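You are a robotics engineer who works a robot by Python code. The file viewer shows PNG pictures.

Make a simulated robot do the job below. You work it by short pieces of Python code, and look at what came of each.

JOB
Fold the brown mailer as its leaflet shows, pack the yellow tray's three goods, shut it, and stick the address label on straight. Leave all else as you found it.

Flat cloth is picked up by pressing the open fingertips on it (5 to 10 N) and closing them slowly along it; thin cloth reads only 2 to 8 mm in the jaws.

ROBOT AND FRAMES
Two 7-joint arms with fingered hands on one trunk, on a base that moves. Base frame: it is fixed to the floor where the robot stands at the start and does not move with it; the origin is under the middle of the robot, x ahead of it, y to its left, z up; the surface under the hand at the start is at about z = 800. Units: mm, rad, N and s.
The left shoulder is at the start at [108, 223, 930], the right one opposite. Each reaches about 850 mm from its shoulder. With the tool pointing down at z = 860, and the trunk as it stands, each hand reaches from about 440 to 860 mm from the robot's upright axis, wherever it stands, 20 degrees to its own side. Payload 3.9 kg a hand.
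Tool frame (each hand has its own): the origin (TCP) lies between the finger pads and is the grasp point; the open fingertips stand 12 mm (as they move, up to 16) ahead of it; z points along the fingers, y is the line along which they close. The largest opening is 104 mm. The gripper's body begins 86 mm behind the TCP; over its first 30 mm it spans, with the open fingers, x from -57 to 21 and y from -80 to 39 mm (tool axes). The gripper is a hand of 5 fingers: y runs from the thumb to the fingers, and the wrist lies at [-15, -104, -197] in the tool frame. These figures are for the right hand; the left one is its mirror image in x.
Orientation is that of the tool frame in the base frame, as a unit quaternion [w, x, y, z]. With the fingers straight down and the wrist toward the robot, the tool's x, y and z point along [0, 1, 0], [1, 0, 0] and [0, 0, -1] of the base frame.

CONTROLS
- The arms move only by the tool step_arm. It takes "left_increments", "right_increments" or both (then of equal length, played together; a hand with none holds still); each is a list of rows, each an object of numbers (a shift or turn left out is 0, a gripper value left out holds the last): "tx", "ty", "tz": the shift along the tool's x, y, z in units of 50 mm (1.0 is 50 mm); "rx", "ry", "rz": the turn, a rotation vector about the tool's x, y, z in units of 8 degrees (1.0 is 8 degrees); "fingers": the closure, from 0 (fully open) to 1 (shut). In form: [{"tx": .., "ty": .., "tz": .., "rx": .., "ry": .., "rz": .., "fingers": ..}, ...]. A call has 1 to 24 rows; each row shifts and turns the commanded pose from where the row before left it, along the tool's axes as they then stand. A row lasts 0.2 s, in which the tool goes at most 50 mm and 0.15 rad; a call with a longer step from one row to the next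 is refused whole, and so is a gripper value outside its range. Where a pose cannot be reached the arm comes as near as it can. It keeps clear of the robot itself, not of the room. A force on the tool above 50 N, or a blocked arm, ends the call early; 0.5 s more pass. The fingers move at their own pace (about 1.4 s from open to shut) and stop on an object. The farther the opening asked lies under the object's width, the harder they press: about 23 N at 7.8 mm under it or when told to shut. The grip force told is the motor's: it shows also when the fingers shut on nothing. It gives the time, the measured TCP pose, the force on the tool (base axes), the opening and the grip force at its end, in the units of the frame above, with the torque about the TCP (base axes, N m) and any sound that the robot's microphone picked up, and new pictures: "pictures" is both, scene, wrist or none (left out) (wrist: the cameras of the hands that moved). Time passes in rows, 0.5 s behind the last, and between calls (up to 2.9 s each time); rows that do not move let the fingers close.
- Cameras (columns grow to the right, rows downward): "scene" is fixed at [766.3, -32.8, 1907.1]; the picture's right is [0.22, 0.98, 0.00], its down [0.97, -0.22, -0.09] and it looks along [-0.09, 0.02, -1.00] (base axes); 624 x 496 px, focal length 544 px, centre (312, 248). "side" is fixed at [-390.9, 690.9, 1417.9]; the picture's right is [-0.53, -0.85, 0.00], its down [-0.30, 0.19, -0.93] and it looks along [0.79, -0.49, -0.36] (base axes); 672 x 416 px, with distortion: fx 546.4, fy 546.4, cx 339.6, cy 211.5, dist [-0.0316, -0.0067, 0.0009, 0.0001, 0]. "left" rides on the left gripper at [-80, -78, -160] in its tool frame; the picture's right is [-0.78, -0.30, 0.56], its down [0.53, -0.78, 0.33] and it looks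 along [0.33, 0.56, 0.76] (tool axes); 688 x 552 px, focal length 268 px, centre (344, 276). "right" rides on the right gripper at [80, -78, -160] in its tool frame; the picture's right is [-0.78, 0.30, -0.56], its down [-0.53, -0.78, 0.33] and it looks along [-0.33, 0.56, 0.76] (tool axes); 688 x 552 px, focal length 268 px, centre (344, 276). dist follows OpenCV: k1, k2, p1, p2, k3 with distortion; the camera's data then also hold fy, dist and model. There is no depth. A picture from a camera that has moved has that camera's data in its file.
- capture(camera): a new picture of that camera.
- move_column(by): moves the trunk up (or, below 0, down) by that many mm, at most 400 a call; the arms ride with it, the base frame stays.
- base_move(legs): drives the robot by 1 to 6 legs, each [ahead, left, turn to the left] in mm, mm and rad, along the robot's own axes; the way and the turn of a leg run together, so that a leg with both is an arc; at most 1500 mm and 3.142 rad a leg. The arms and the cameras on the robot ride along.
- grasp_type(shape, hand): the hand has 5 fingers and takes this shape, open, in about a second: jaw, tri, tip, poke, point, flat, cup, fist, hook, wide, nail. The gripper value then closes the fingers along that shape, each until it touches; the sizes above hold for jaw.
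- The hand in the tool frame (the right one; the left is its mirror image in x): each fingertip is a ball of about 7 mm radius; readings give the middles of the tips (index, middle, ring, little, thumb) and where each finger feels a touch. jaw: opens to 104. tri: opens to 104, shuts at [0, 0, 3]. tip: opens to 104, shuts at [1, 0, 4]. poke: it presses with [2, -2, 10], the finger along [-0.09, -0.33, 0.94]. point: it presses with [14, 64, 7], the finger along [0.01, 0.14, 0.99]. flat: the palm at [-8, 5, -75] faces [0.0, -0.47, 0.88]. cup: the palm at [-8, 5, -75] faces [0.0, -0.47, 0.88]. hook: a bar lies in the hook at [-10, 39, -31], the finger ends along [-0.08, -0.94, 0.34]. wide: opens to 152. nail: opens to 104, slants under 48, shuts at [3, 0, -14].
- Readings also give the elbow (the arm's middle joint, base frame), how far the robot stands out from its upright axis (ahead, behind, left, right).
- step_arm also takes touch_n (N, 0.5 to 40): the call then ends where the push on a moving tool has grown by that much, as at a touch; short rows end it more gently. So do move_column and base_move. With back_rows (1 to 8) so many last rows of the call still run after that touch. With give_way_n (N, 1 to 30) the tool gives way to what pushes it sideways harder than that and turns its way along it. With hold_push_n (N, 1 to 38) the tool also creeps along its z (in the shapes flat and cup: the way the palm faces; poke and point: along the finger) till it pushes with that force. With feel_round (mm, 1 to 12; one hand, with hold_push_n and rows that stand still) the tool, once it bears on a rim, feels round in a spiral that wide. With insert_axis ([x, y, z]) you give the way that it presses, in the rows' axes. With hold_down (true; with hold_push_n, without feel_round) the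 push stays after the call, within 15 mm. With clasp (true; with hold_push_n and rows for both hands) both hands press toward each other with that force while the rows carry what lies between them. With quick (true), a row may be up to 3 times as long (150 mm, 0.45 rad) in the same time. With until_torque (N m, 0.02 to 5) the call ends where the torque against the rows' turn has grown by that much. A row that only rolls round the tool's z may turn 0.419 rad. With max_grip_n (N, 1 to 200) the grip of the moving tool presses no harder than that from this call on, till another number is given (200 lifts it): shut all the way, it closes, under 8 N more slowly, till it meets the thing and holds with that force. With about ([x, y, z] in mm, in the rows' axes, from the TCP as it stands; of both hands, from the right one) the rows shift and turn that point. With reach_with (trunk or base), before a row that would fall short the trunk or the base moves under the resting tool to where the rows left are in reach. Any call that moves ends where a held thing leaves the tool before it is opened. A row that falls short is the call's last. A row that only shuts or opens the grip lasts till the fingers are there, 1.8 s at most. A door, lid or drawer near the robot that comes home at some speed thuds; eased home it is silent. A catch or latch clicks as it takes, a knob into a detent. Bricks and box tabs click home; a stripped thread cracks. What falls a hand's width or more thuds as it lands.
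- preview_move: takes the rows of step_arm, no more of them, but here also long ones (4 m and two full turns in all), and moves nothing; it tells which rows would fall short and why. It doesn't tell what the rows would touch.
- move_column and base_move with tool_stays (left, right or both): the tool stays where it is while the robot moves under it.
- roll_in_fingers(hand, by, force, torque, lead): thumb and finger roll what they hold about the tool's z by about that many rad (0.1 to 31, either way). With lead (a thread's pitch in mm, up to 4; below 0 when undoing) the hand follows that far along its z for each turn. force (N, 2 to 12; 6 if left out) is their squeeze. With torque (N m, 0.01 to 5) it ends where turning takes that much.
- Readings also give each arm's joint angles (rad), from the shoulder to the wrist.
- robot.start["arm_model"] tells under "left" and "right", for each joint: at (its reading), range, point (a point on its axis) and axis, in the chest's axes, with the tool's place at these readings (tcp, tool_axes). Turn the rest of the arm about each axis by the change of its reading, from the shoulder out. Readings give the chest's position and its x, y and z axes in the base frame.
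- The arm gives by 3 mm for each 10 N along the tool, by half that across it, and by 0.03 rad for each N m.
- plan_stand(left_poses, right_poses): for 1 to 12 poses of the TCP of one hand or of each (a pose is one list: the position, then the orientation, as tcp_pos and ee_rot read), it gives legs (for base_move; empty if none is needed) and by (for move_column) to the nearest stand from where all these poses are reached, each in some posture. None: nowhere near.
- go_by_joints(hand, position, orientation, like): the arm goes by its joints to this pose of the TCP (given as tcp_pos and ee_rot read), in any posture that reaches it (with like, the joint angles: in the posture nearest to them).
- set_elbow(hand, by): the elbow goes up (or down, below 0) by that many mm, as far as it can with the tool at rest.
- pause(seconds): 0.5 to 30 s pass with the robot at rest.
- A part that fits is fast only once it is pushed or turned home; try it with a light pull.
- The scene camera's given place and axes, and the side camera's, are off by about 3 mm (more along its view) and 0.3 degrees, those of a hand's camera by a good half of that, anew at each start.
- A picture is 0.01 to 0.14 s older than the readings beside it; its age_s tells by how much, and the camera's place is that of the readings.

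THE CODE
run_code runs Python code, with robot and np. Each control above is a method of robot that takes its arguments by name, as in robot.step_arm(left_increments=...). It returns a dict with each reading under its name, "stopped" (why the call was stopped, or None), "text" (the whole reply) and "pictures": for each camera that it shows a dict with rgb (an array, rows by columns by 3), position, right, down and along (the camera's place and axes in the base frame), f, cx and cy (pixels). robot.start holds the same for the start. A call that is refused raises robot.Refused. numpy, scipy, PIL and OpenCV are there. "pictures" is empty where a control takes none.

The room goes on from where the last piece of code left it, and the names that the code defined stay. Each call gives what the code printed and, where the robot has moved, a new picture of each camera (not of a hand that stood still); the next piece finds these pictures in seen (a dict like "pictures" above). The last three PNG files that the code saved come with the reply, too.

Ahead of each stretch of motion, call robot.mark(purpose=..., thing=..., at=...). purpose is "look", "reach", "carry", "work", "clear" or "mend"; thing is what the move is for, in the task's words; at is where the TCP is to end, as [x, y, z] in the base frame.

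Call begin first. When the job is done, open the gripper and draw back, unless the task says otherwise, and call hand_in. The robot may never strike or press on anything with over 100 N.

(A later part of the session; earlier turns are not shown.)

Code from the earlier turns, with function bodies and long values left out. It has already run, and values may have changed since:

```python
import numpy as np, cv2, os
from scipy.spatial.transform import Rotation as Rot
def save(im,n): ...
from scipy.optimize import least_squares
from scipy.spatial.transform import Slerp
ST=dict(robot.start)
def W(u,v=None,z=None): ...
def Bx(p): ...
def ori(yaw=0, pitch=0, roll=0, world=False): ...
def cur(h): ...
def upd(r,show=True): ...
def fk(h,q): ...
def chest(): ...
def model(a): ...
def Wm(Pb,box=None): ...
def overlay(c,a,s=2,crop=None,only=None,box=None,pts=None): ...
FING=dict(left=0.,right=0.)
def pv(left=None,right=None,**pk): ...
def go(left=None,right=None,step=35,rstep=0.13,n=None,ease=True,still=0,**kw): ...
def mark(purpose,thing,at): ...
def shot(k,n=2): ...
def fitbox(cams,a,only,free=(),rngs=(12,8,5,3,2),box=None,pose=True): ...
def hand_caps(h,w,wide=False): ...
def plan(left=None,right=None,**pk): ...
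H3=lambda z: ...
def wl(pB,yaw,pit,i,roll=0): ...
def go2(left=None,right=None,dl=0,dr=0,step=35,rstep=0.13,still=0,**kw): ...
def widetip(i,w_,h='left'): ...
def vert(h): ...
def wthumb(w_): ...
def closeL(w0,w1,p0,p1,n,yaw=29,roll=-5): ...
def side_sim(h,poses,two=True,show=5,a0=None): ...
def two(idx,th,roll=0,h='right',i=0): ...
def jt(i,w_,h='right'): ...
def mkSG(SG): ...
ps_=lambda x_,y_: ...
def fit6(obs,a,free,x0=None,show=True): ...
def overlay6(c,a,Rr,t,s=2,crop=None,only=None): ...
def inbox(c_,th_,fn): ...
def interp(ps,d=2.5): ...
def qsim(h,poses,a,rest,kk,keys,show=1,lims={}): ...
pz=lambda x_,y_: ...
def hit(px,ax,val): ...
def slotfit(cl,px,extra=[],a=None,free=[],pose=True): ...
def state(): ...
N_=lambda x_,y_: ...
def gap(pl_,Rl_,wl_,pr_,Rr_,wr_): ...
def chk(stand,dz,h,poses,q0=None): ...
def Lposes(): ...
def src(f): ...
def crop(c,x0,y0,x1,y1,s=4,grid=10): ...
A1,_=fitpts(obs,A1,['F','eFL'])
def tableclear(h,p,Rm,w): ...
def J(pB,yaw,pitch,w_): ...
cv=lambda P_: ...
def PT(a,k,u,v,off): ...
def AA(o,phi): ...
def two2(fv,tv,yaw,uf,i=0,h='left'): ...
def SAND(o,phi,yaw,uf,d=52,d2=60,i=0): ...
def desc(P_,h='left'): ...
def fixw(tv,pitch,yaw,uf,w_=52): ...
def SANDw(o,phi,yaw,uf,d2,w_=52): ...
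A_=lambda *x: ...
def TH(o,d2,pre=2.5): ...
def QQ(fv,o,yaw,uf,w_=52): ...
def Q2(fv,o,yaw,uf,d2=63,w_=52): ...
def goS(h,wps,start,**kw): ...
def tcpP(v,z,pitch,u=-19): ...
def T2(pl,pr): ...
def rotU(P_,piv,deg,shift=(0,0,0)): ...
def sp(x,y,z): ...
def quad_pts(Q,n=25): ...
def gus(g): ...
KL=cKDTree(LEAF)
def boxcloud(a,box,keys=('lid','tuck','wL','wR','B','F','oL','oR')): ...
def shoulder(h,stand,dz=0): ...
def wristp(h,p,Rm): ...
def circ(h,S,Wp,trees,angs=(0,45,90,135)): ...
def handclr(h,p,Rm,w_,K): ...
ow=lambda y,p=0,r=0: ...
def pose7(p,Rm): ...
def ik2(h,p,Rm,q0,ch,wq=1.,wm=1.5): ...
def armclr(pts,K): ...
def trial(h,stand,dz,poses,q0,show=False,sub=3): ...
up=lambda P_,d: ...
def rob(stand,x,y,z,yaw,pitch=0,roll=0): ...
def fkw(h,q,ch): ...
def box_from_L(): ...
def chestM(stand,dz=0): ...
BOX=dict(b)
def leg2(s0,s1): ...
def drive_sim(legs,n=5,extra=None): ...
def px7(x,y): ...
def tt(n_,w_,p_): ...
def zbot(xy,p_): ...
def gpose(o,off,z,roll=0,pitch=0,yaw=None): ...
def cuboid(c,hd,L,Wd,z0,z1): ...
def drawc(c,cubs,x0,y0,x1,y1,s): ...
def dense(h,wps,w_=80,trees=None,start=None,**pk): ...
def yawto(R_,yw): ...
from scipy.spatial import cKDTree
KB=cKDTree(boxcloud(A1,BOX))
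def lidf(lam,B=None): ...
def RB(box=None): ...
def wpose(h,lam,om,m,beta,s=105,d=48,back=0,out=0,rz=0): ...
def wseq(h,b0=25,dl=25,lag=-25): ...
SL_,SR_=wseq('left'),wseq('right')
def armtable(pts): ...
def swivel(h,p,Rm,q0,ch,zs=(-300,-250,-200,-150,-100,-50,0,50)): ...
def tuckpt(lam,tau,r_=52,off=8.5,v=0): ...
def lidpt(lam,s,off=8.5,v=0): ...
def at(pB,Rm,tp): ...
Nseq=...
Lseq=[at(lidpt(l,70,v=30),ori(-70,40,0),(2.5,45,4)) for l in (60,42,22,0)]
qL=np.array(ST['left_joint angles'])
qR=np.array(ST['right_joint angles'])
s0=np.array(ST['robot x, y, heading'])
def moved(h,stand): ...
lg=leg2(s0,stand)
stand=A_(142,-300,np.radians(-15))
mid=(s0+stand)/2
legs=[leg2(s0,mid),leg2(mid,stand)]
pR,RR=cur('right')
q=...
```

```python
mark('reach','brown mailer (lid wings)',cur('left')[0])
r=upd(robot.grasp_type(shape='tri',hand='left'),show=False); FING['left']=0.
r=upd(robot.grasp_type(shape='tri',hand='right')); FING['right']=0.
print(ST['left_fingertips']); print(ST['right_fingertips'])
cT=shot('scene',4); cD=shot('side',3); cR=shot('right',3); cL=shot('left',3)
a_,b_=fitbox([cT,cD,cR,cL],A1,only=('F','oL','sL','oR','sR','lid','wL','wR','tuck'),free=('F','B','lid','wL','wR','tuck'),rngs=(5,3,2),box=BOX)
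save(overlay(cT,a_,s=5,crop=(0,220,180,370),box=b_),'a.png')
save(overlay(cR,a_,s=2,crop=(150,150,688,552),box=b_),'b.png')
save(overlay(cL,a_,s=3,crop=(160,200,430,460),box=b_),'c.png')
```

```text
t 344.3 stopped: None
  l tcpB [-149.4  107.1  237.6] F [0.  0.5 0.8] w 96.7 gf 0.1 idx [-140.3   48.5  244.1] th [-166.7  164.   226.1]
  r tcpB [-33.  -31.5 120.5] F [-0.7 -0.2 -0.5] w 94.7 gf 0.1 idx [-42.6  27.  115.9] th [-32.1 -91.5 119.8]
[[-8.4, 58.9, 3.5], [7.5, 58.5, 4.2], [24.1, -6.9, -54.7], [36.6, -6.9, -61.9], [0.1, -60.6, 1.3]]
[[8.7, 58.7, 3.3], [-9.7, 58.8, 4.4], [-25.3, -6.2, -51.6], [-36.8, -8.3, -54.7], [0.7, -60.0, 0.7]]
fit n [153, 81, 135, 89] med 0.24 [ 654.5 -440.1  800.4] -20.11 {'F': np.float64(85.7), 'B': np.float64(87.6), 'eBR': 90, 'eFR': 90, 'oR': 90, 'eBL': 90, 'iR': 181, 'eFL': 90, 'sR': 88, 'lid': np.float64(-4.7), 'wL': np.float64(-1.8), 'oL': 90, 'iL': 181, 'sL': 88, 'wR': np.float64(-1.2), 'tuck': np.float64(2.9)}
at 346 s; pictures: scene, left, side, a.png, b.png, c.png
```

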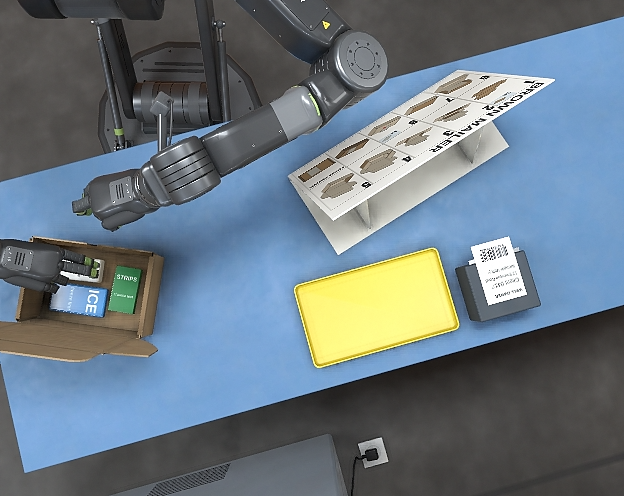

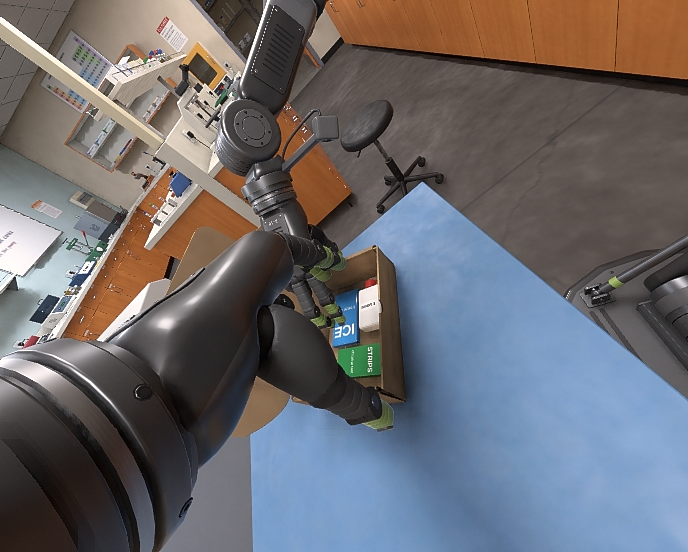

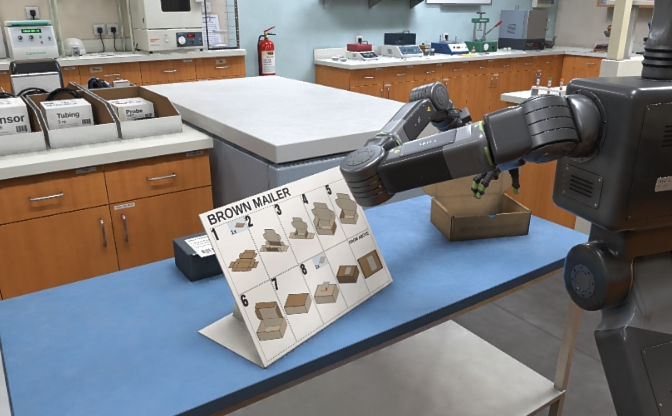

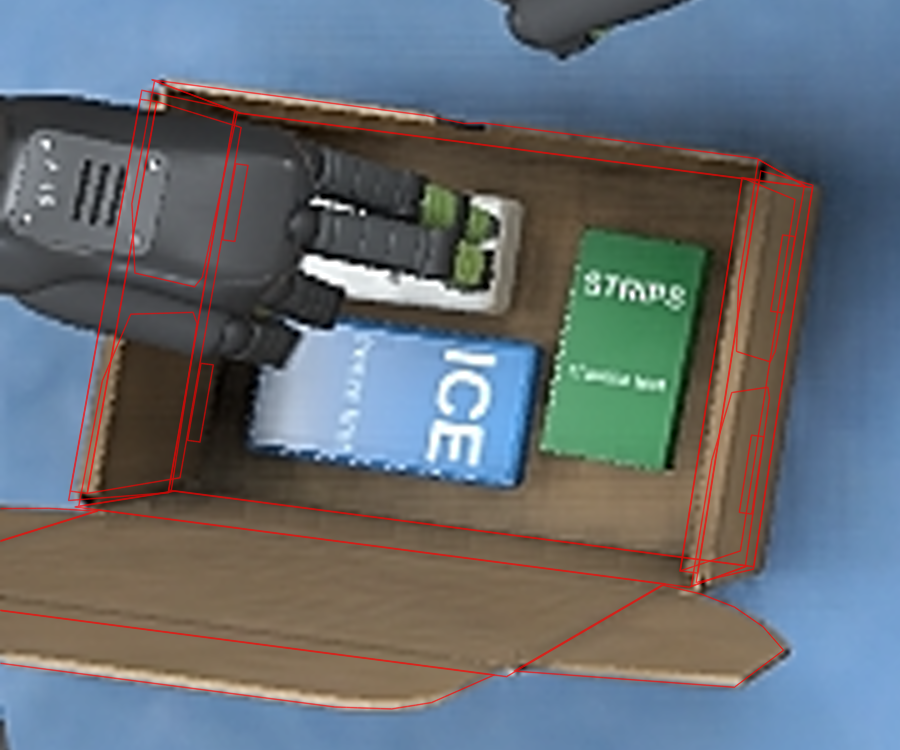

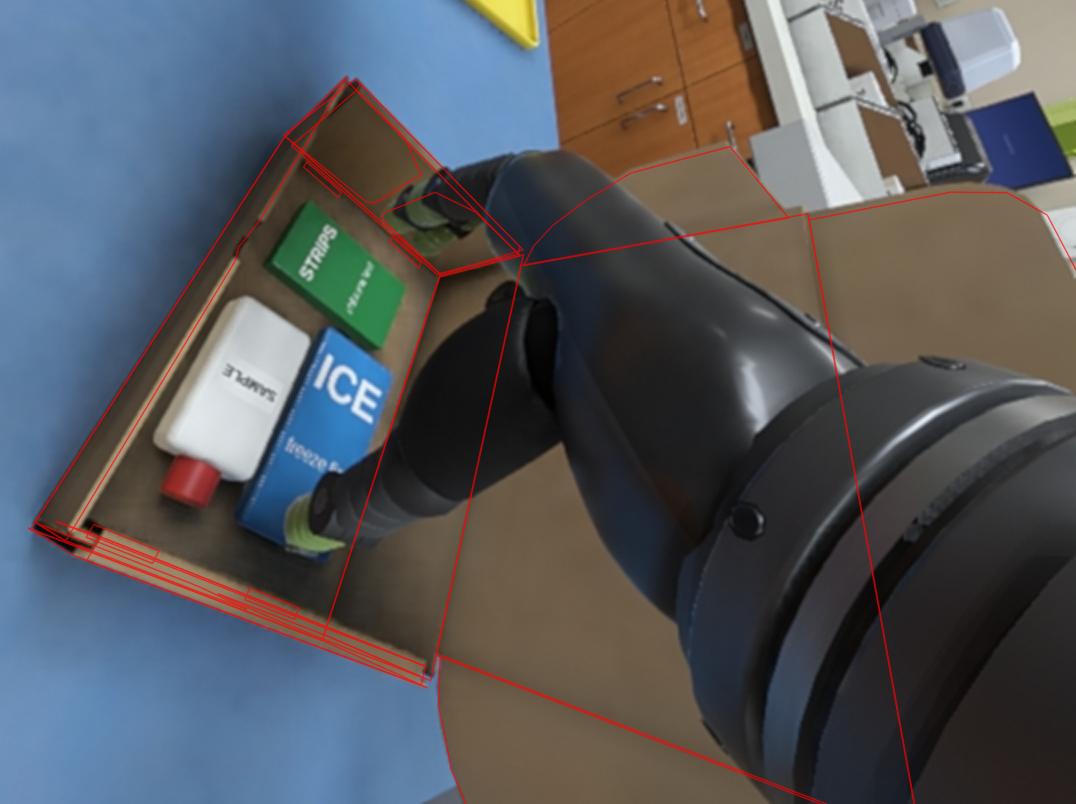

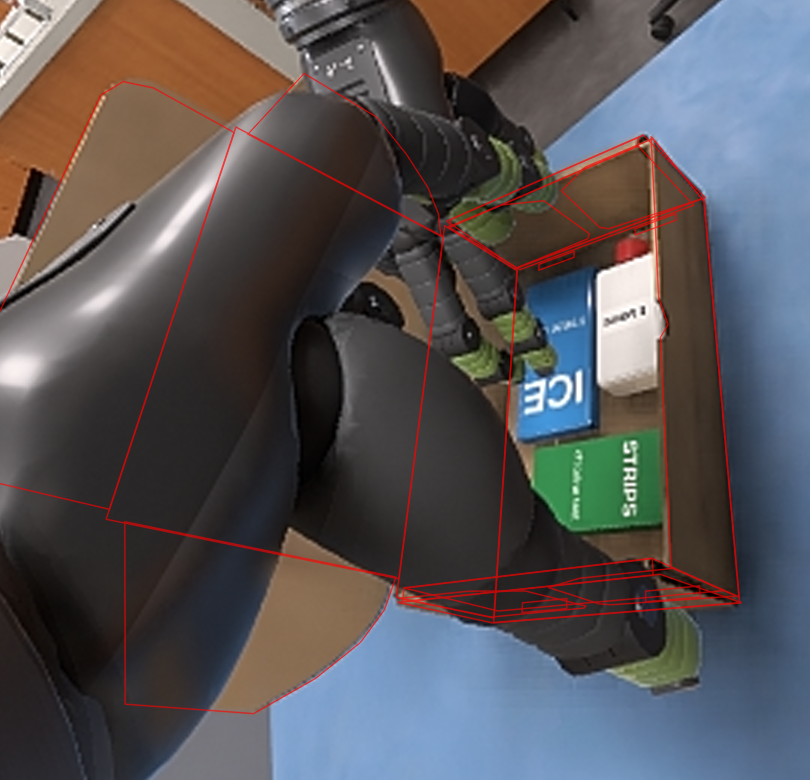

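```python
BOX.update(b_); A1.update({k:float(a_[k]) for k in('F','B','lid','wL','wR','tuck')}); KB=cKDTree(boxcloud(A1,BOX))
hand_caps_jaw=hand_caps; SHAPE={'left':'tri','right':'tri'}
def hand_caps(h,w,wide=False):
    C=hand_caps_jaw(h,w)
    if SHAPE[h]!='tri': return C
    m=np.array([1 if h=='right' else -1,1,1]); C=[c for c in C if not c[0].startswith(('ring','lit'))]
    C=[(n_,a,b+m*A_(2,0,0) if n_ in('idx','mid') else b,r_) for n_,a,b,r_ in C]
    for n_,P_ in(('ring',[(-29,30,-86),(-28,22,-42),(-26,0,-37),(-25,-6,-52)]),('lit',[(-46,22,-88),(-43,18,-52),(-39,0,-44),(-37,-8,-55)])):
        for a,b in zip(P_[:-1],P_[1:]): C.append((n_,A_(*a)*m,A_(*b)*m,8.5))
    return C
def wpose(h,lam,om,m,beta,s=104,d=48,back=0,out=0):
    sg=1 if h=='left' else -1; H,e,n=lidf(lam); V=A_(0,sg,0); o_=np.radians(om); b=np.radians(beta)
    w=V*np.cos(o_)+n*np.sin(o_); o=-n*np.cos(o_)+V*np.sin(o_)
    P=H+106*V+s*e+d*w; z=-(w*np.cos(b)+e*np.sin(b)); P=P-back*z+out*o
    Rm=np.c_[np.cross(o,z),o,z]@Rot.from_euler('x',-np.radians(m)).as_matrix()
    return W(*(P-3.3*Rm[:,2])),RB()@Rm
lam0=180-A1['B']-A1['lid']; print(lam0)
def sl(R0_,R1_,t): return Slerp([0,1],Rot.from_matrix([R0_,R1_]))(t).as_matrix()
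f40=1-42/104
AP={}
for h,sg in(('left',1),('right',-1)):
    p,Rm=cur(h); g=wpose(h,lam0,A1['w'+h[0].upper()],24,25,back=38)
    if h=='right': AP[h]=[(W(-38,-95,165),sl(Rm,g[1],.25),.15),(W(5,-190,200),sl(Rm,g[1],.62),.4),(W(72,-214,203),sl(Rm,g[1],.92),f40),g+(f40,)]
    else: AP[h]=[(W(-30,190,222),sl(Rm,g[1],.5),.3),(W(72,214,205),sl(Rm,g[1],.92),f40),g+(f40,)]
    print(h,np.degrees(Rot.from_matrix(Rm.T@g[1]).magnitude()).round(),Bx(g[0]).round()); dense(h,AP[h],w_=70,step=42,rstep=.14)
stand=np.array(ST['robot x, y, heading'])
for h in AP: trial(h,stand,0,[cur(h)]+AP[h]+[wpose(h,*x) for x in ((lam0,-2,24,25),(96,25,24,25),(94,50,10,25),(92,75,-12,25),(90,95,-25,25),(65,95,-25,45),(42,95,-25,68))],ST[h+'_joint angles'],show=True)
```

```text
97.1401195696725
left 103.0 [ 96. 191. 195.]
rows 14 err 0.0
  tree 0 hand ('wrist', 58) [ 751. -250. 1011.] arm 20 [ 769. -253. 1007.]
  tree 1 hand ('th', 34) [ 809. -288.  990.] arm 197 [ 809. -288.  990.]
right 124.0 [  95. -191.  195.]
rows 17 err 0.0
  tree 0 hand ('idxP', 409) [ 611. -459.  924.] arm 549 [ 611. -459.  924.]
  tree 1 hand ('th', 34) [ 673. -655.  990.] arm 113 [ 611. -459.  924.]
   [ 552. -285. 1038.] 0.0 [ 1.2  1.  -1.1  2.  -1.3  1.   2.6] elbow [ 449.  120. 1155.] [np.float64(128.0), np.float64(297.0)]
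   [ 692. -251. 1022.] 0.0 [ 1.3  1.  -1.5  1.6 -0.7  0.6  2.6] elbow [ 440.  134. 1172.] [np.float64(60.0), np.float64(275.0)]
   [ 796. -264. 1005.] 0.0 [ 1.4  0.9 -1.8  1.3  0.2  0.2  2.4] elbow [ 474.   94. 1183.] [np.float64(34.0), np.float64(229.0)]
   [ 810. -294.  995.] 0.0 [ 1.4  0.8 -1.8  1.3  0.7  0.1  2.1] elbow [ 488.   71. 1176.] [np.float64(39.0), np.float64(193.0)]
   [ 796. -325.  979.] 0.0 [ 1.3  0.8 -1.7  1.4  0.9  0.   1.8] elbow [ 487.   62. 1147.] [np.float64(52.0), np.float64(170.0)]
   [ 770. -321.  982.] 0.0 [ 0.6  0.5 -0.7  1.7 -0.  -0.8  2. ] elbow [402.  20. 980.] [np.float64(67.0), np.float64(156.0)]
   [ 747. -327.  983.] 0.0 [ 0.4  0.3 -0.5  1.8 -0.3 -1.1  1.9] elbow [360. -53. 932.] [np.float64(119.0), np.float64(155.0)]
   [ 728. -339.  982.] 0.0 [ 0.4  0.1 -0.5  1.9 -0.3 -1.2  2. ] elbow [344. -85. 921.] [np.float64(153.0), np.float64(160.0)]
   [ 717. -353.  980.] 0.0 [ 0.4  0.  -0.5  1.9 -0.5 -1.3  2.2] elbow [ 331. -115.  917.] [np.float64(170.0), np.float64(164.0)]
   [ 680. -340.  950.] 0.0 [ 0.2  0.1 -0.5  1.9 -0.6 -1.1  2.3] elbow [272. -93. 897.] [np.float64(190.0), np.float64(154.0)]
   [ 659. -332.  910.] 0.0 [ 0.   0.1 -0.5  1.9 -0.7 -0.9  2.3] elbow [232. -85. 892.] [np.float64(214.0), np.float64(147.0)]
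   [ 614. -455.  921.] 0.0 [ 1.3  0.5 -1.4  1.5  1.5 -0.9 -0.6] elbow [ 331. -738. 1130.] [np.float64(542.0), np.float64(109.0)]
   [ 586. -516.  965.] 0.0 [ 1.   0.8 -1.1  1.7  1.6 -0.8 -0.3] elbow [ 244. -796. 1107.] [np.float64(579.0), np.float64(128.0)]
   [ 594. -620. 1000.] 0.0 [ 0.7  1.1 -0.8  1.8  1.8 -0.5  0.1] elbow [ 152. -824. 1097.] [np.float64(687.0), np.float64(195.0)]
   [ 648. -666. 1003.] 0.0 [ 0.5  0.9 -0.6  1.7  1.1 -0.4  1. ] elbow [ 156. -799. 1049.] [np.float64(717.0), np.float64(228.0)]
   [ 678. -652.  995.] 0.0 [ 0.5  0.7 -0.5  1.7  0.8 -0.5  1.3] elbow [ 180. -758. 1004.] [np.float64(701.0), np.float64(193.0)]
   [ 688. -619.  979.] 0.0 [ 0.5  0.6 -0.4  1.7  0.7 -0.6  1.3] elbow [ 193. -733.  984.] [np.float64(666.0), np.float64(169.0)]
   [ 666. -606.  982.] 0.0 [ 0.3  0.2 -0.3  1.9 -0.2 -0.9  1.7] elbow [ 185. -609.  914.] [np.float64(561.0), np.float64(156.0)]
   [ 652. -586.  983.] 0.0 [ 0.3  0.1 -0.4  1.9 -0.5 -1.2  1.9] elbow [ 197. -580.  911.] [np.float64(508.0), np.float64(155.0)]
   [ 645. -564.  982.] 0.0 [ 0.3  0.1 -0.5  1.9 -0.6 -1.3  2.1] elbow [ 205. -561.  910.] [np.float64(484.0), np.float64(158.0)]
   [ 646. -547.  980.] 0.0 [ 0.3 -0.  -0.5  1.9 -0.7 -1.4  2.3] elbow [ 213. -535.  911.] [np.float64(444.0), np.float64(161.0)]
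   [ 609. -533.  950.] 0.0 [ 0.1  0.  -0.6  1.9 -0.9 -1.3  2.4] elbow [ 155. -529.  895.] [np.float64(428.0), np.float64(154.0)]
   [ 588. -526.  910.] 0.0 [ 0.   0.  -0.5  1.9 -1.  -1.1  2.5] elbow [ 116. -522.  891.] [np.float64(419.0), np.float64(147.0)]
at 346 s; pictures: none, as the robot has not moved
```

```python
h='left'; p,Rm=cur(h); g=wpose(h,lam0,A1['wL'],24,25,back=24)
AP[h]=[(W(-40,158,218),sl(Rm,g[1],.5),.3),(W(52,181,196),sl(Rm,g[1],.86),f40),g+(f40,)]
dense(h,AP[h],w_=42,step=42,rstep=.14)
ch=chest()
for w_,q0 in zip(AP[h],(A_(1.3,1,-1.5,1.6,-.7,.6,2.6),A_(1.4,.9,-1.8,1.3,.2,.2,2.4),A_(1.4,.8,-1.8,1.3,.7,.1,2.1))): print(swivel(h,w_[0],w_[1],q0,ch))
h='right'; p,Rm=cur(h); g=wpose(h,lam0,A1['wR'],24,25,back=24)
AP[h]=[(W(-38,-90,165),sl(Rm,g[1],.25),.15),(W(0,-165,195),sl(Rm,g[1],.6),.4),(W(55,-186,196),sl(Rm,g[1],.88),f40),g+(f40,)]
dense(h,AP[h],w_=42,step=42,rstep=.14)
r_=pv(left=AP['left'],right=AP['right'],step=42,rstep=.14)
o=plan(AP['left'],AP['right'],step=42,rstep=.14)
def roll_out(h,rows,start=None):
    p,Rm=start or cur(h); out=[]; f=FING[h]
    for r_ in rows:
        p=p+Rm@np.array([r_.get(k,0) for k in('tx','ty','tz')])*50; Rm=Rm@Rot.from_rotvec(np.array([r_.get(k,0) for k in('rx','ry','rz')])*np.radians(8)).as_matrix(); f=r_.get('fingers',f); out.append((p,Rm,104*(1-f)))
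    return out
print([gap(*a,*b)[0] for a,b in zip(roll_out('left',o['left'][0]),roll_out('right',o['right'][0]))])
for h in o: print([handclr(h,*a,KB) for a in roll_out(h,o[h][0])])
```

```text
rows 14 err 0.0
  tree 0 hand ('wrist', 75) [ 730. -279. 1001.] arm 37 [ 750. -281.  996.]
  tree 1 hand ('idx', 8) [ 782. -290.  989.] arm 188 [ 804. -300.  985.]
[(-250, 105, 78, 0.0), (-150, 205, 64, 0.0), (-100, 255, 67, 0.1), (-50, 283, 74, 0.3), (0, 283, 81, 0.6), (50, 283, 89, 0.3)]
[(-200, 154, 86, 0.1)]
[(-250, 105, 78, 0.6), (-200, 155, 48, 1.0), (-150, 205, 43, 1.1), (-100, 210, 45, 1.0)]
rows 17 err 0.0
  tree 0 hand ('idxP', 415) [ 611. -459.  924.] arm 549 [ 611. -459.  924.]
  tree 1 hand ('idx', 10) [ 655. -640.  990.] arm 113 [ 611. -459.  924.]
17 rows: every row is in reach
left fingertips at the last pose, as now bent (base frame): [[861.0, -314.0, 999.0], [862.0, -308.0, 984.0], [796.0, -247.0, 990.0], [795.0, -235.0, 982.0], [743.0, -308.0, 986.0]]
right fingertips at the last pose, as now bent (base frame): [[727.0, -674.0, 998.0], [724.0, -680.0, 982.0], [634.0, -682.0, 989.0], [627.0, -690.0, 982.0], [634.0, -601.0, 984.0]]
[np.float64(83.1), np.float64(98.1), np.float64(112.0), np.float64(130.9), np.float64(152.1), np.float64(174.0), np.float64(199.1), np.float64(225.5), np.float64(251.8), np.float64(276.0), np.float64(297.3), np.float64(315.9), np.float64(331.3), np.float64(341.0), np.float64(336.5), np.float64(325.2), np.float64(318.3)]
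[('mid', 167), ('th', 163), ('th', 156), ('th', 150), ('mid', 142), ('mid', 126), ('mid', 111), ('mid', 96), ('mid', 82), ('mid', 68), ('mid', 54), ('mid', 40), ('mid', 26), ('mid', 16), ('idx', 7), ('idx', 13), ('th', 18)]
[('th', 46), ('th', 50), ('th', 57), ('th', 65), ('palm', 72), ('lit', 71), ('lit', 67), ('mid', 64), ('mid', 56), ('mid', 50), ('mid', 43), ('mid', 34), ('mid', 25), ('mid', 19), ('idx', 11), ('idx', 13), ('th', 18)]
at 348 s; pictures: scene, side
```

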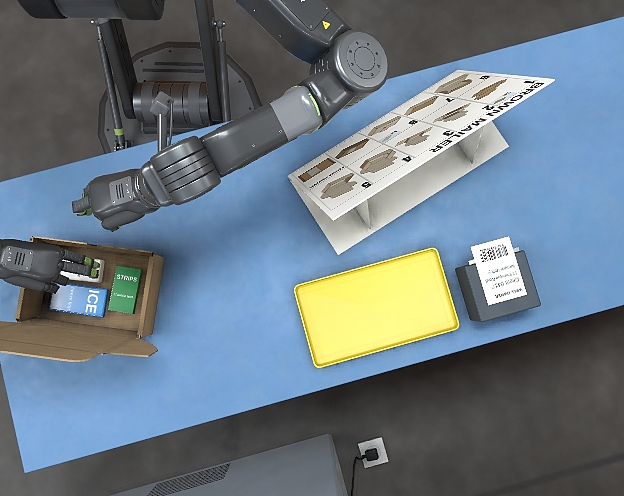

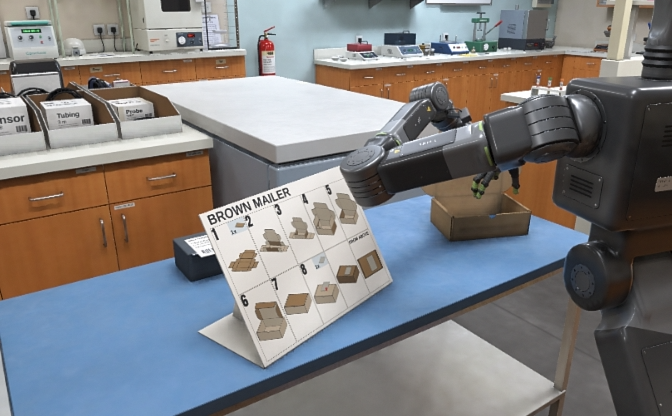

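```python
for h,sg in(('left',1),('right',-1)):
    p,Rm=cur(h); g=wpose(h,lam0,A1['w'+h[0].upper()],24,25,back=27)
    if h=='left': AP[h]=[(W(-36,163,218),sl(Rm,g[1],.5),.3),(W(60,189,198),sl(Rm,g[1],.86),f40),g+(f40,)]
    else: AP[h]=[(W(-38,-90,165),sl(Rm,g[1],.25),.15),(W(0,-168,195),sl(Rm,g[1],.6),.4),(W(62,-191,198),sl(Rm,g[1],.88),f40),g+(f40,)]
    dense(h,AP[h],w_=42,step=42,rstep=.14)
mark('reach','brown mailer (lid wings)',AP['right'][-1][0])
r=go(left=AP['left'],right=AP['right'],step=42,rstep=.14)
for h in AP: print(ST[h+'_joint angles'],ST[h+'_elbow'],ST[h+'_fingertips'])
```

```text
rows 14 err 0.0
  tree 0 hand ('wrist', 73) [ 741. -274. 1002.] arm 31 [ 762. -276.  997.]
  tree 1 hand ('idx', 15) [ 789. -285.  991.] arm 190 [ 805. -297.  986.]
rows 17 err 0.0
  tree 0 hand ('idxP', 415) [ 611. -459.  924.] arm 549 [ 611. -459.  924.]
  tree 1 hand ('idx', 15) [ 658. -644.  991.] arm 113 [ 611. -459.  924.]
t 352.8 stopped: None
  l tcpB [ 94.5 177.5 189.1] F [-0.5 -0.2  0.3] w 40.1 gf 0.0 idx [122.6 179.  197.1] th [ 68.4 164.8 186.5]
  r tcpB [  92.5 -182.7  189.8] F [ 0.1  0.4 -0.2] w 43.4 gf 0.1 idx [ 123.1 -186.1  197.9] th [  66.2 -170.4  186.9]
   | left joints allow a turn about the tool's z of: [1.222, -0.524]
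   | right joints allow a turn about the tool's z of: [0.349, -0.175]
[1.285, 0.817, -1.616, 1.356, -0.382, 0.058, 3.03] [481.0, 74.6, 1148.4] [[-9.3, 27.4, 4.5], [9.2, 27.6, 4.0], [24.1, -6.9, -54.7], [35.9, -7.7, -61.8], [-0.5, -28.9, 3.2]]
[1.529, 0.969, -2.026, 1.684, 2.616, 0.375, 0.243] [231.3, -823.8, 1197.2] [[9.0, 30.3, 4.1], [-9.5, 28.0, 4.0], [-24.9, -6.5, -55.0], [-36.3, -7.8, -61.7], [-0.1, -29.1, 2.6]]
at 353 s; pictures: scene, right, left, side
```

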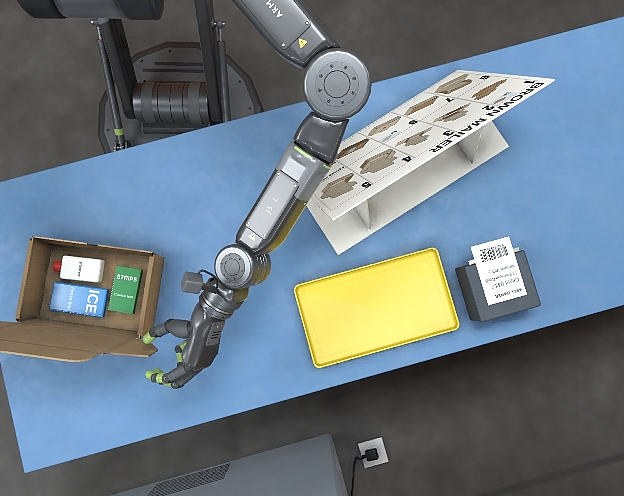

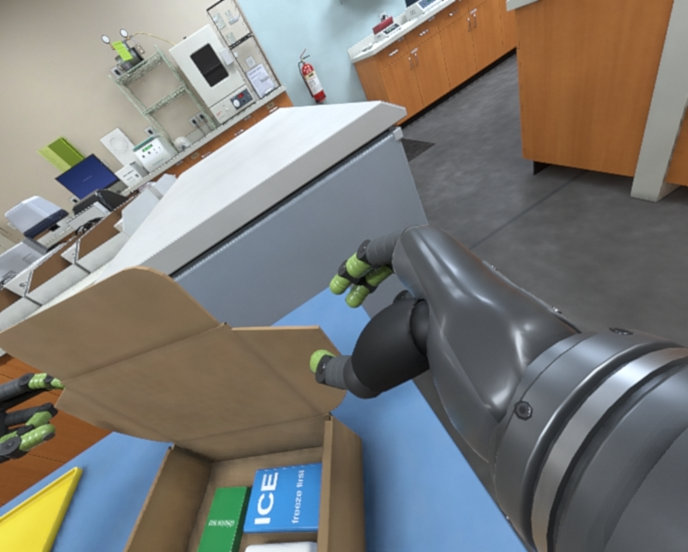

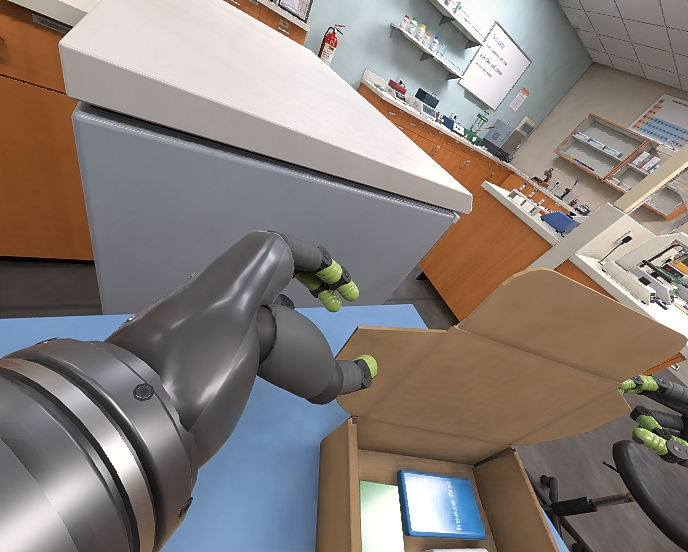

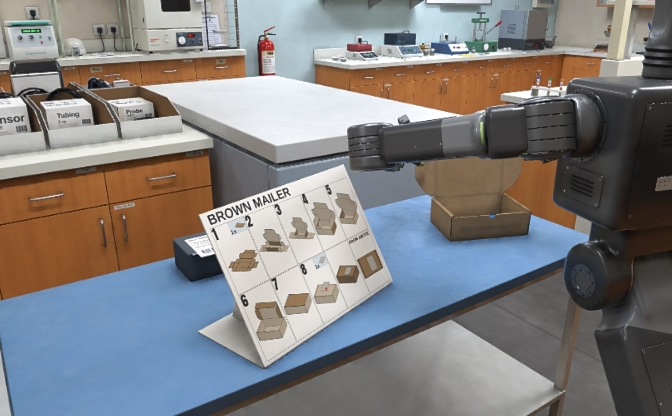

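```python
cT=shot('scene',3); cR=shot('right',3); cL=shot('left',3)
keys=('F','oL','sL','oR','sR','lid','wL','wR','tuck')
a_,b_=fitbox([cT,cR,cL],A1,only=keys,free=('B','lid','wL','wR','tuck'),rngs=(5,3,2),box=BOX)
aR,bR=fitbox([cR],A1,only=keys,free=('lid','wR'),rngs=(5,3,2),box=BOX)
aL,bL=fitbox([cL],A1,only=keys,free=('lid','wL'),rngs=(5,3,2),box=BOX)
for nm,a,b in(('all',a_,b_),('R',aR,bR),('L',aL,bL),('old',A1,BOX)):
    M=model(a)[0]; print(nm,[Bx(Wm(M[k][5:6],b)[0]).round(1) for k in('wL','wR')])
save(overlay(cR,a_,s=3,crop=(0,250,400,552),box=b_),'b.png')
save(overlay(cL,a_,s=3,crop=(300,250,688,552),box=b_),'c.png')
FS=((lam0,-2,24,25),(96,25,24,25),(94,50,10,25),(92,75,-12,25),(90,95,-25,25),(65,95,-25,45),(42,95,-25,68))
for h in AP: print(h); r_=pv(**{h:[wpose(h,*x) for x in FS]},step=30,rstep=.14)
```

```text
fit n [173, 65, 30] med 0.25 [ 655.1 -437.6  800.4] -20.17 {'F': 85.7, 'B': np.float64(84.4), 'eBR': 90, 'eFR': 90, 'oR': 90, 'eBL': 90, 'iR': 181, 'eFL': 90, 'sR': 88, 'lid': np.float64(0.4), 'wL': np.float64(-0.9), 'oL': 90, 'iL': 181, 'sL': 88, 'wR': np.float64(0.5), 'tuck': np.float64(0.3)}
fit n [77] med 0.24 [ 658.9 -438.1  800.4] -20.13 {'F': 85.7, 'B': 87.6, 'eBR': 90, 'eFR': 90, 'oR': 90, 'eBL': 90, 'iR': 181, 'eFL': 90, 'sR': 88, 'lid': np.float64(-4.0), 'wL': -1.8, 'oL': 90, 'iL': 181, 'sL': 88, 'wR': np.float64(2.4), 'tuck': 2.9}
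fit n [45] med 0.18 [ 655.5 -440.4  800.4] -20.52 {'F': 85.7, 'B': 87.6, 'eBR': 90, 'eFR': 90, 'oR': 90, 'eBL': 90, 'iR': 181, 'eFL': 90, 'sR': 88, 'lid': np.float64(-4.0), 'wL': np.float64(-0.6), 'oL': 90, 'iL': 181, 'sL': 88, 'wR': -1.2, 'tuck': 2.9}
all [array([ 95.6, 172.9, 193.5]), array([  93.7, -168.1,  193.6])]
R [array([ 98.5, 173.8, 193.4]), array([  93.7, -167.1,  193.9])]
L [array([ 96. , 169.8, 193.5]), array([  94.3, -171.2,  193.4])]
old [array([ 96.5, 170.5, 193.2]), array([  95.9, -170.5,  193.2])]
left
13 rows: every row is in reach
left fingertips at the last pose, as now bent (base frame): [[683.0, -313.0, 912.0], [676.0, -313.0, 896.0], [608.0, -298.0, 904.0], [599.0, -294.0, 896.0], [642.0, -355.0, 916.0]]
right
13 rows: right hand would fall short: row 4, 5, 6, 7, 8, 9 (row 4: joint 3, 5 at its end (1 is at the shoulder); short by 7.0 mm and 0.105 rad; another posture of the arm reaches the last pose; with reach_with the robot looks for a place from which the rows are in reach)
right fingertips at the last pose, as now bent (base frame): [[595.0, -557.0, 910.0], [590.0, -551.0, 893.0], [529.0, -518.0, 902.0], [519.0, -515.0, 894.0], [591.0, -497.0, 914.0]]
at 353 s; pictures: scene, side, b.png, c.png
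```

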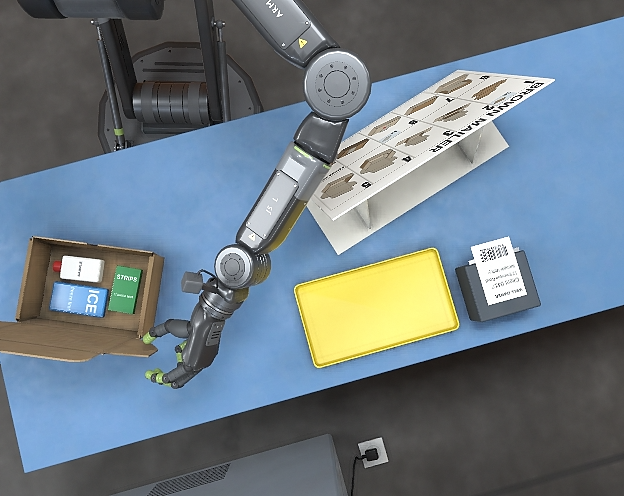

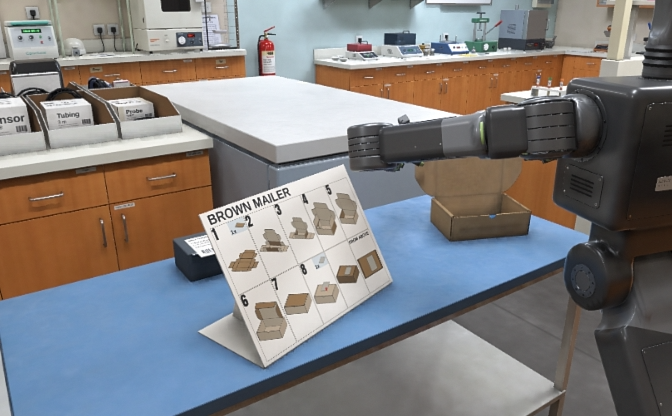

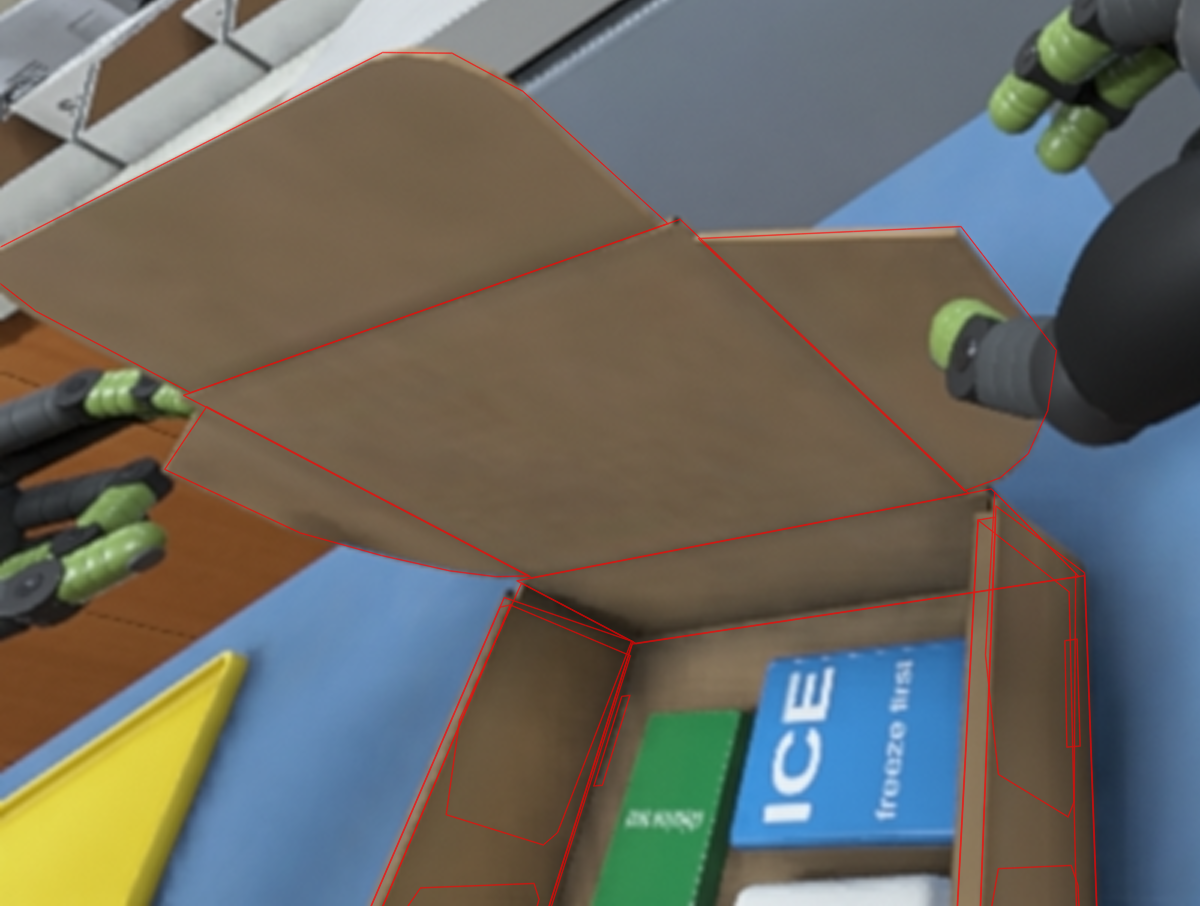

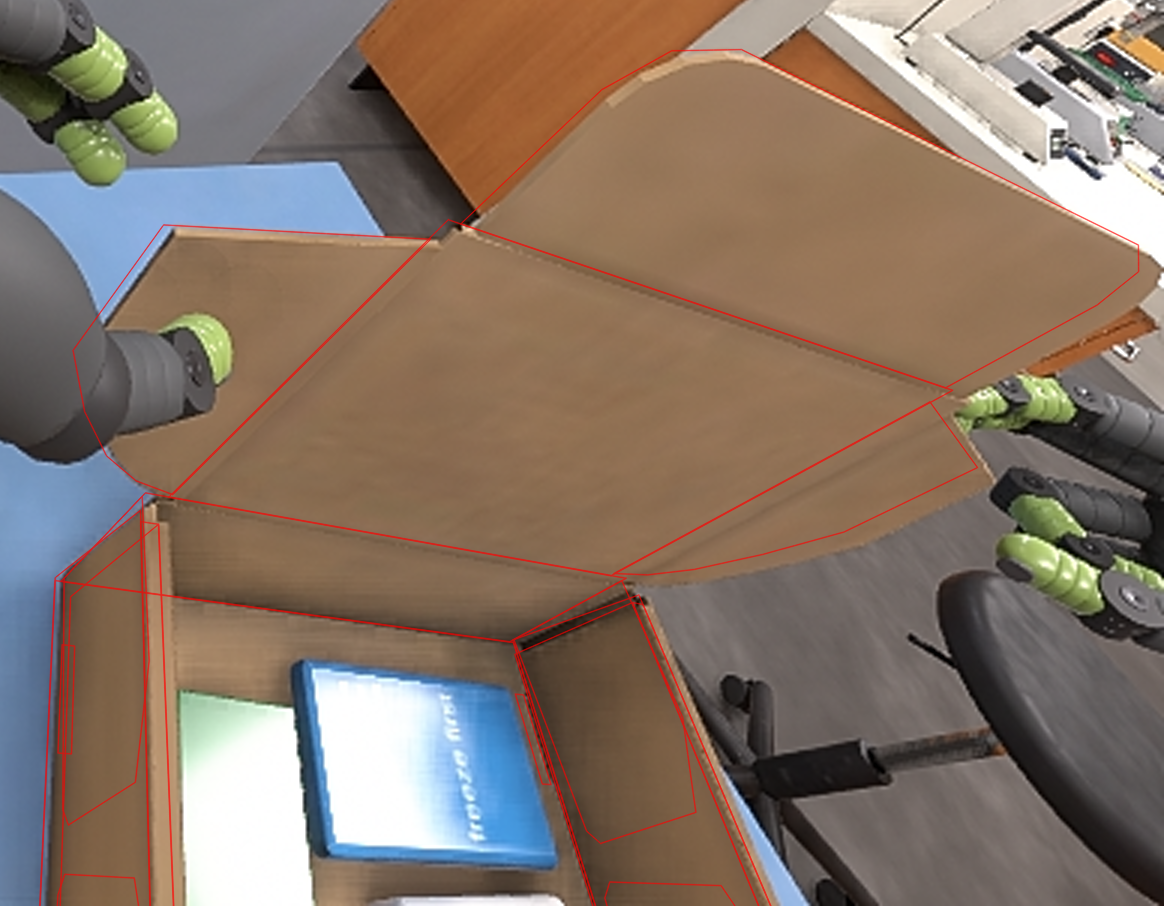

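```python
b_['c']=b_['c']+RB()@A_(0,-0.6,0); BOX.update(b_); A1.update({k:float(a_[k]) for k in('B','lid','wL','wR','tuck')}); KB=cKDTree(boxcloud(A1,BOX))
lam0=180-A1['B']-A1['lid']; print(lam0,lidf(lam0)[0])
def ikz(h,p,Rm,q0,z,ch=None):
    cp,cR=ch or chest(); pc=cR.T@(p-cp); Rc_=cR.T@Rm
    def f(q):
        a,b,P_=fk(h,q); return np.r_[a-pc,200*Rot.from_matrix(b@Rc_.T).as_rotvec(),.3*(P_[3][2]-z),.02*(q-q0)]
    s=least_squares(f,q0,max_nfev=40); return s.x,np.linalg.norm(s.fun[:7])
qR=np.array(ST['right_joint angles'])
for beta in (10,25,40,55):
    print('beta',beta)
    for z in (50,-30,-120,-200,-260):
        q=qR.copy(); out=[]
        for zz in np.linspace(-28,z,4): q,e_=ikz('right',*wpose('right',lam0,0,24,beta),q,zz)
        for lam,om,m,db in ((lam0,0,24,0),(95,25,24,0),(94,50,10,0),(92,75,-12,0),(90,95,-25,0),(65,95,-25,20),(42,95,-25,43)):
            q,e_=ikz('right',*wpose('right',lam,om,m,beta+db),q,z); out.append('%5.2f/%4.1f/%4.1f%s'%(q[4],q[5],q[2],'!' if e_>2 else ' '))
        print('  z',z,*out)
```

```text
95.24372567624225 [83.69205454  0.         74.0472785 ]
beta 10
  z 50  2.35/ 0.9/-2.8   3.02/ 1.4/-2.7   3.32/ 1.6/-2.6   3.45/ 1.6/-2.6   3.69/ 1.7/-2.6   4.07/ 1.5/-3.0!  4.07/ 1.5/-3.1!
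  z -30  2.27/ 0.6/-2.1   2.85/ 1.3/-2.2   3.06/ 1.6/-2.2   3.15/ 1.7/-2.2   3.31/ 1.8/-2.2   3.41/ 1.9/-2.5   3.63/ 1.9/-2.7 
  z -120  2.43/ 0.4/-1.4   2.73/ 1.1/-1.6   2.83/ 1.5/-1.7   2.87/ 1.6/-1.7   2.94/ 1.8/-1.8   2.92/ 1.9/-2.0   3.00/ 2.0/-2.2 
  z -200  3.23/ 0.2/-0.8   2.67/ 1.0/-1.0   2.66/ 1.4/-1.2   2.65/ 1.5/-1.3   2.63/ 1.7/-1.4   2.55/ 1.8/-1.6   2.57/ 1.8/-1.8 
  z -260  3.88/ 0.4/-0.4   2.67/ 0.9/-0.7   2.53/ 1.2/-0.8   2.49/ 1.4/-0.9   2.41/ 1.5/-1.0   2.30/ 1.6/-1.2   2.29/ 1.6/-1.4 
beta 25
  z 50  2.49/ 0.7/-2.6   3.14/ 1.2/-2.5   3.44/ 1.5/-2.4   3.57/ 1.5/-2.3   3.71/ 1.6/-2.3   3.74/ 1.6/-2.6   3.88/ 1.5/-2.8 
  z -30  2.66/ 0.5/-2.0   3.04/ 1.2/-2.0   3.26/ 1.5/-2.0   3.37/ 1.6/-2.0   3.47/ 1.7/-2.0   3.43/ 1.8/-2.2   3.47/ 1.8/-2.4 
  z -120  3.11/ 0.4/-1.3   2.95/ 1.2/-1.5   3.06/ 1.5/-1.5   3.15/ 1.6/-1.5   3.18/ 1.8/-1.6   3.09/ 1.9/-1.8   3.10/ 1.8/-2.0 
  z -200  3.57/ 0.5/-0.7   2.89/ 1.1/-1.0   2.88/ 1.5/-1.1   2.93/ 1.6/-1.1   2.90/ 1.8/-1.2   2.80/ 1.8/-1.4   2.79/ 1.8/-1.6 
  z -260  3.77/ 0.6/-0.3   2.87/ 1.0/-0.6   2.74/ 1.4/-0.7   2.75/ 1.5/-0.8   2.66/ 1.6/-0.9   2.58/ 1.7/-1.1   2.56/ 1.6/-1.2 
beta 40
  z 50  2.86/ 0.6/-2.4   3.34/ 1.2/-2.3   3.66/ 1.4/-2.2   3.83/ 1.4/-2.1   3.92/ 1.5/-2.1   3.81/ 1.5/-2.3   3.79/ 1.4/-2.5 
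  z -30  3.15/ 0.5/-1.9   3.25/ 1.3/-1.9   3.49/ 1.5/-1.8   3.65/ 1.6/-1.8   3.71/ 1.7/-1.8   3.61/ 1.7/-2.0   3.58/ 1.6/-2.2 
  z -120  3.44/ 0.6/-1.2   3.14/ 1.3/-1.4   3.27/ 1.6/-1.4   3.41/ 1.7/-1.3   3.44/ 1.8/-1.4   3.35/ 1.8/-1.6   3.32/ 1.7/-1.8 
  z -200  3.60/ 0.7/-0.7   3.04/ 1.3/-0.9   3.05/ 1.6/-1.0   3.15/ 1.8/-1.0   3.14/ 1.8/-1.0   3.08/ 1.8/-1.2   3.07/ 1.8/-1.4 
  z -260  3.64/ 0.9/-0.3   2.95/ 1.2/-0.6   2.83/ 1.6/-0.6   2.88/ 1.7/-0.6   2.82/ 1.8/-0.7   2.84/ 1.8/-0.9   2.85/ 1.7/-1.0 
beta 55
  z 50  3.28/ 0.6/-2.3   3.55/ 1.2/-2.2   3.89/ 1.5/-2.1   4.12/ 1.4/-2.0   4.19/ 1.4/-2.0   4.05/ 1.4/-2.1   3.98/ 1.3/-2.3 
  z -30  3.45/ 0.7/-1.8   3.43/ 1.3/-1.8   3.69/ 1.6/-1.7   3.91/ 1.6/-1.6   3.98/ 1.6/-1.6   3.87/ 1.6/-1.8   3.82/ 1.5/-2.0 
  z -120  3.54/ 0.8/-1.1   3.27/ 1.4/-1.3   3.42/ 1.8/-1.3   3.62/ 1.8/-1.2   3.68/ 1.9/-1.2   3.63/ 1.8/-1.4   3.60/ 1.7/-1.5 
  z -200  3.55/ 0.9/-0.6   3.10/ 1.4/-0.9   3.10/ 1.8/-0.9   3.25/ 1.9/-0.8   3.29/ 2.0/-0.8   3.33/ 1.9/-1.0   3.35/ 1.8/-1.2 
  z -260  3.49/ 1.1/-0.3   2.94/ 1.4/-0.5   2.75/ 1.7/-0.5   2.61/ 1.8/-0.3   2.62/ 1.9/-0.3   2.29/ 1.5/-0.1   2.32/ 1.3/-0.0
at 353 s; pictures: none, as the robot has not moved
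```

```python
def jsim(h,q0,q1,w_,n=20,show=True):
    ch=chest(); out=[]
    for t in np.linspace(0,1,n+1):
        q=q0+(q1-q0)*t; p,Rm=fkw(h,q,ch); pts=fk(h,q)[2]@ch[1].T+ch[0]
        out.append((Bx(p),handclr(h,p,Rm,w_,KB),handclr(h,p,Rm,w_,KL),armclr(pts,KB),armclr(pts,KL),armtable(pts),tableclear(h,p,Rm,w_)[1]))
    if show:
        for o in out[::2]: print('   ',o[0].round(),*o[1:])
    return min(o[1][1] for o in out),max(np.linalg.norm(o[0]-out[0][0]) for o in out)
print(Bx(fkw('right',qR,chest())[0]),Bx(cur('right')[0]))
for back in (27,45):
  for z in (-28,-100,-160,-220,-260):
    g=wpose('right',lam0,0,24,25,back=back); q1=A_(.5,.6,-.4,1.7,.7,-.6,1.3)
    for zz in np.linspace(-230,z,5): q1,e_=ikz('right',*g,q1,zz)
    print(back,z,q1.round(2),round(e_,1),jsim('right',qR,q1,43,show=(z==-220 and back==27)))
```

```text
[  91.64580179 -185.74486741  190.34210061] [  92.91635316 -184.48085617  189.8       ]
27 -28 [ 1.47  0.97 -1.95  1.69 -0.48 -0.42  3.3 ] 0.0 (-6, np.float64(88.23184307409905))
27 -100 [ 1.01  0.99 -1.33  1.69 -0.03 -0.34  2.57] 0.0 (-5, np.float64(89.963830320481))
27 -160 [ 0.69  0.89 -0.86  1.69  0.39 -0.39  1.92] 0.0 (-5, np.float64(113.02926596190999))
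    [  92. -186.  190.] ('th', 20) ('th', 628) 190 691 216 165.5
    [  75. -137.  206.] ('mid', 2) ('th', 582) 174 671 214 177.5
    [ 56. -99. 220.] ('mid', 0) ('th', 545) 163 654 214 188.2
    [ 41. -72. 230.] ('midP', 9) ('th', 518) 156 641 216 196.9
    [ 30. -56. 236.] ('midP', 16) ('th', 501) 153 632 219 202.8
    [ 26. -49. 239.] ('midP', 20) ('th', 495) 151 629 221 205.6
    [ 29. -53. 237.] ('midP', 17) ('th', 498) 152 630 221 204.9
    [ 40. -66. 231.] ('midP', 8) ('th', 513) 155 637 214 200.5
    [ 56. -91. 222.] ('mid', 1) ('th', 539) 161 648 206 192.4
    [  75. -129.  208.] ('mid', 2) ('th', 576) 170 663 199 180.6
    [  93. -181.  190.] ('th', 18) ('th', 624) 186 682 192 165.2
27 -220 [ 0.48  0.69 -0.47  1.69  0.65 -0.52  1.4 ] 0.0 (-6, np.float64(159.0593791314337))
27 -260 [ 0.39  0.5  -0.22  1.69  0.73 -0.66  1.09] 0.0 (-6, np.float64(208.01733446318784))
45 -28 [ 1.46  1.01 -1.91  1.69 -0.48 -0.37  3.27] 0.0 (-4, np.float64(77.35792954338908))
45 -100 [ 0.98  1.02 -1.26  1.69  0.08 -0.31  2.45] 0.0 (-4, np.float64(81.51263561445106))
45 -160 [ 0.66  0.9  -0.79  1.7   0.52 -0.38  1.79] 0.0 (-4, np.float64(107.34820853933904))
45 -220 [ 0.46  0.7  -0.41  1.7   0.74 -0.54  1.31] 0.0 (-5, np.float64(156.86459029466076))
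45 -260 [ 0.39  0.5  -0.17  1.7   0.79 -0.7   1.02] 0.0 (-5, np.float64(208.6378854505443))
at 353 s; pictures: none, as the robot has not moved
```

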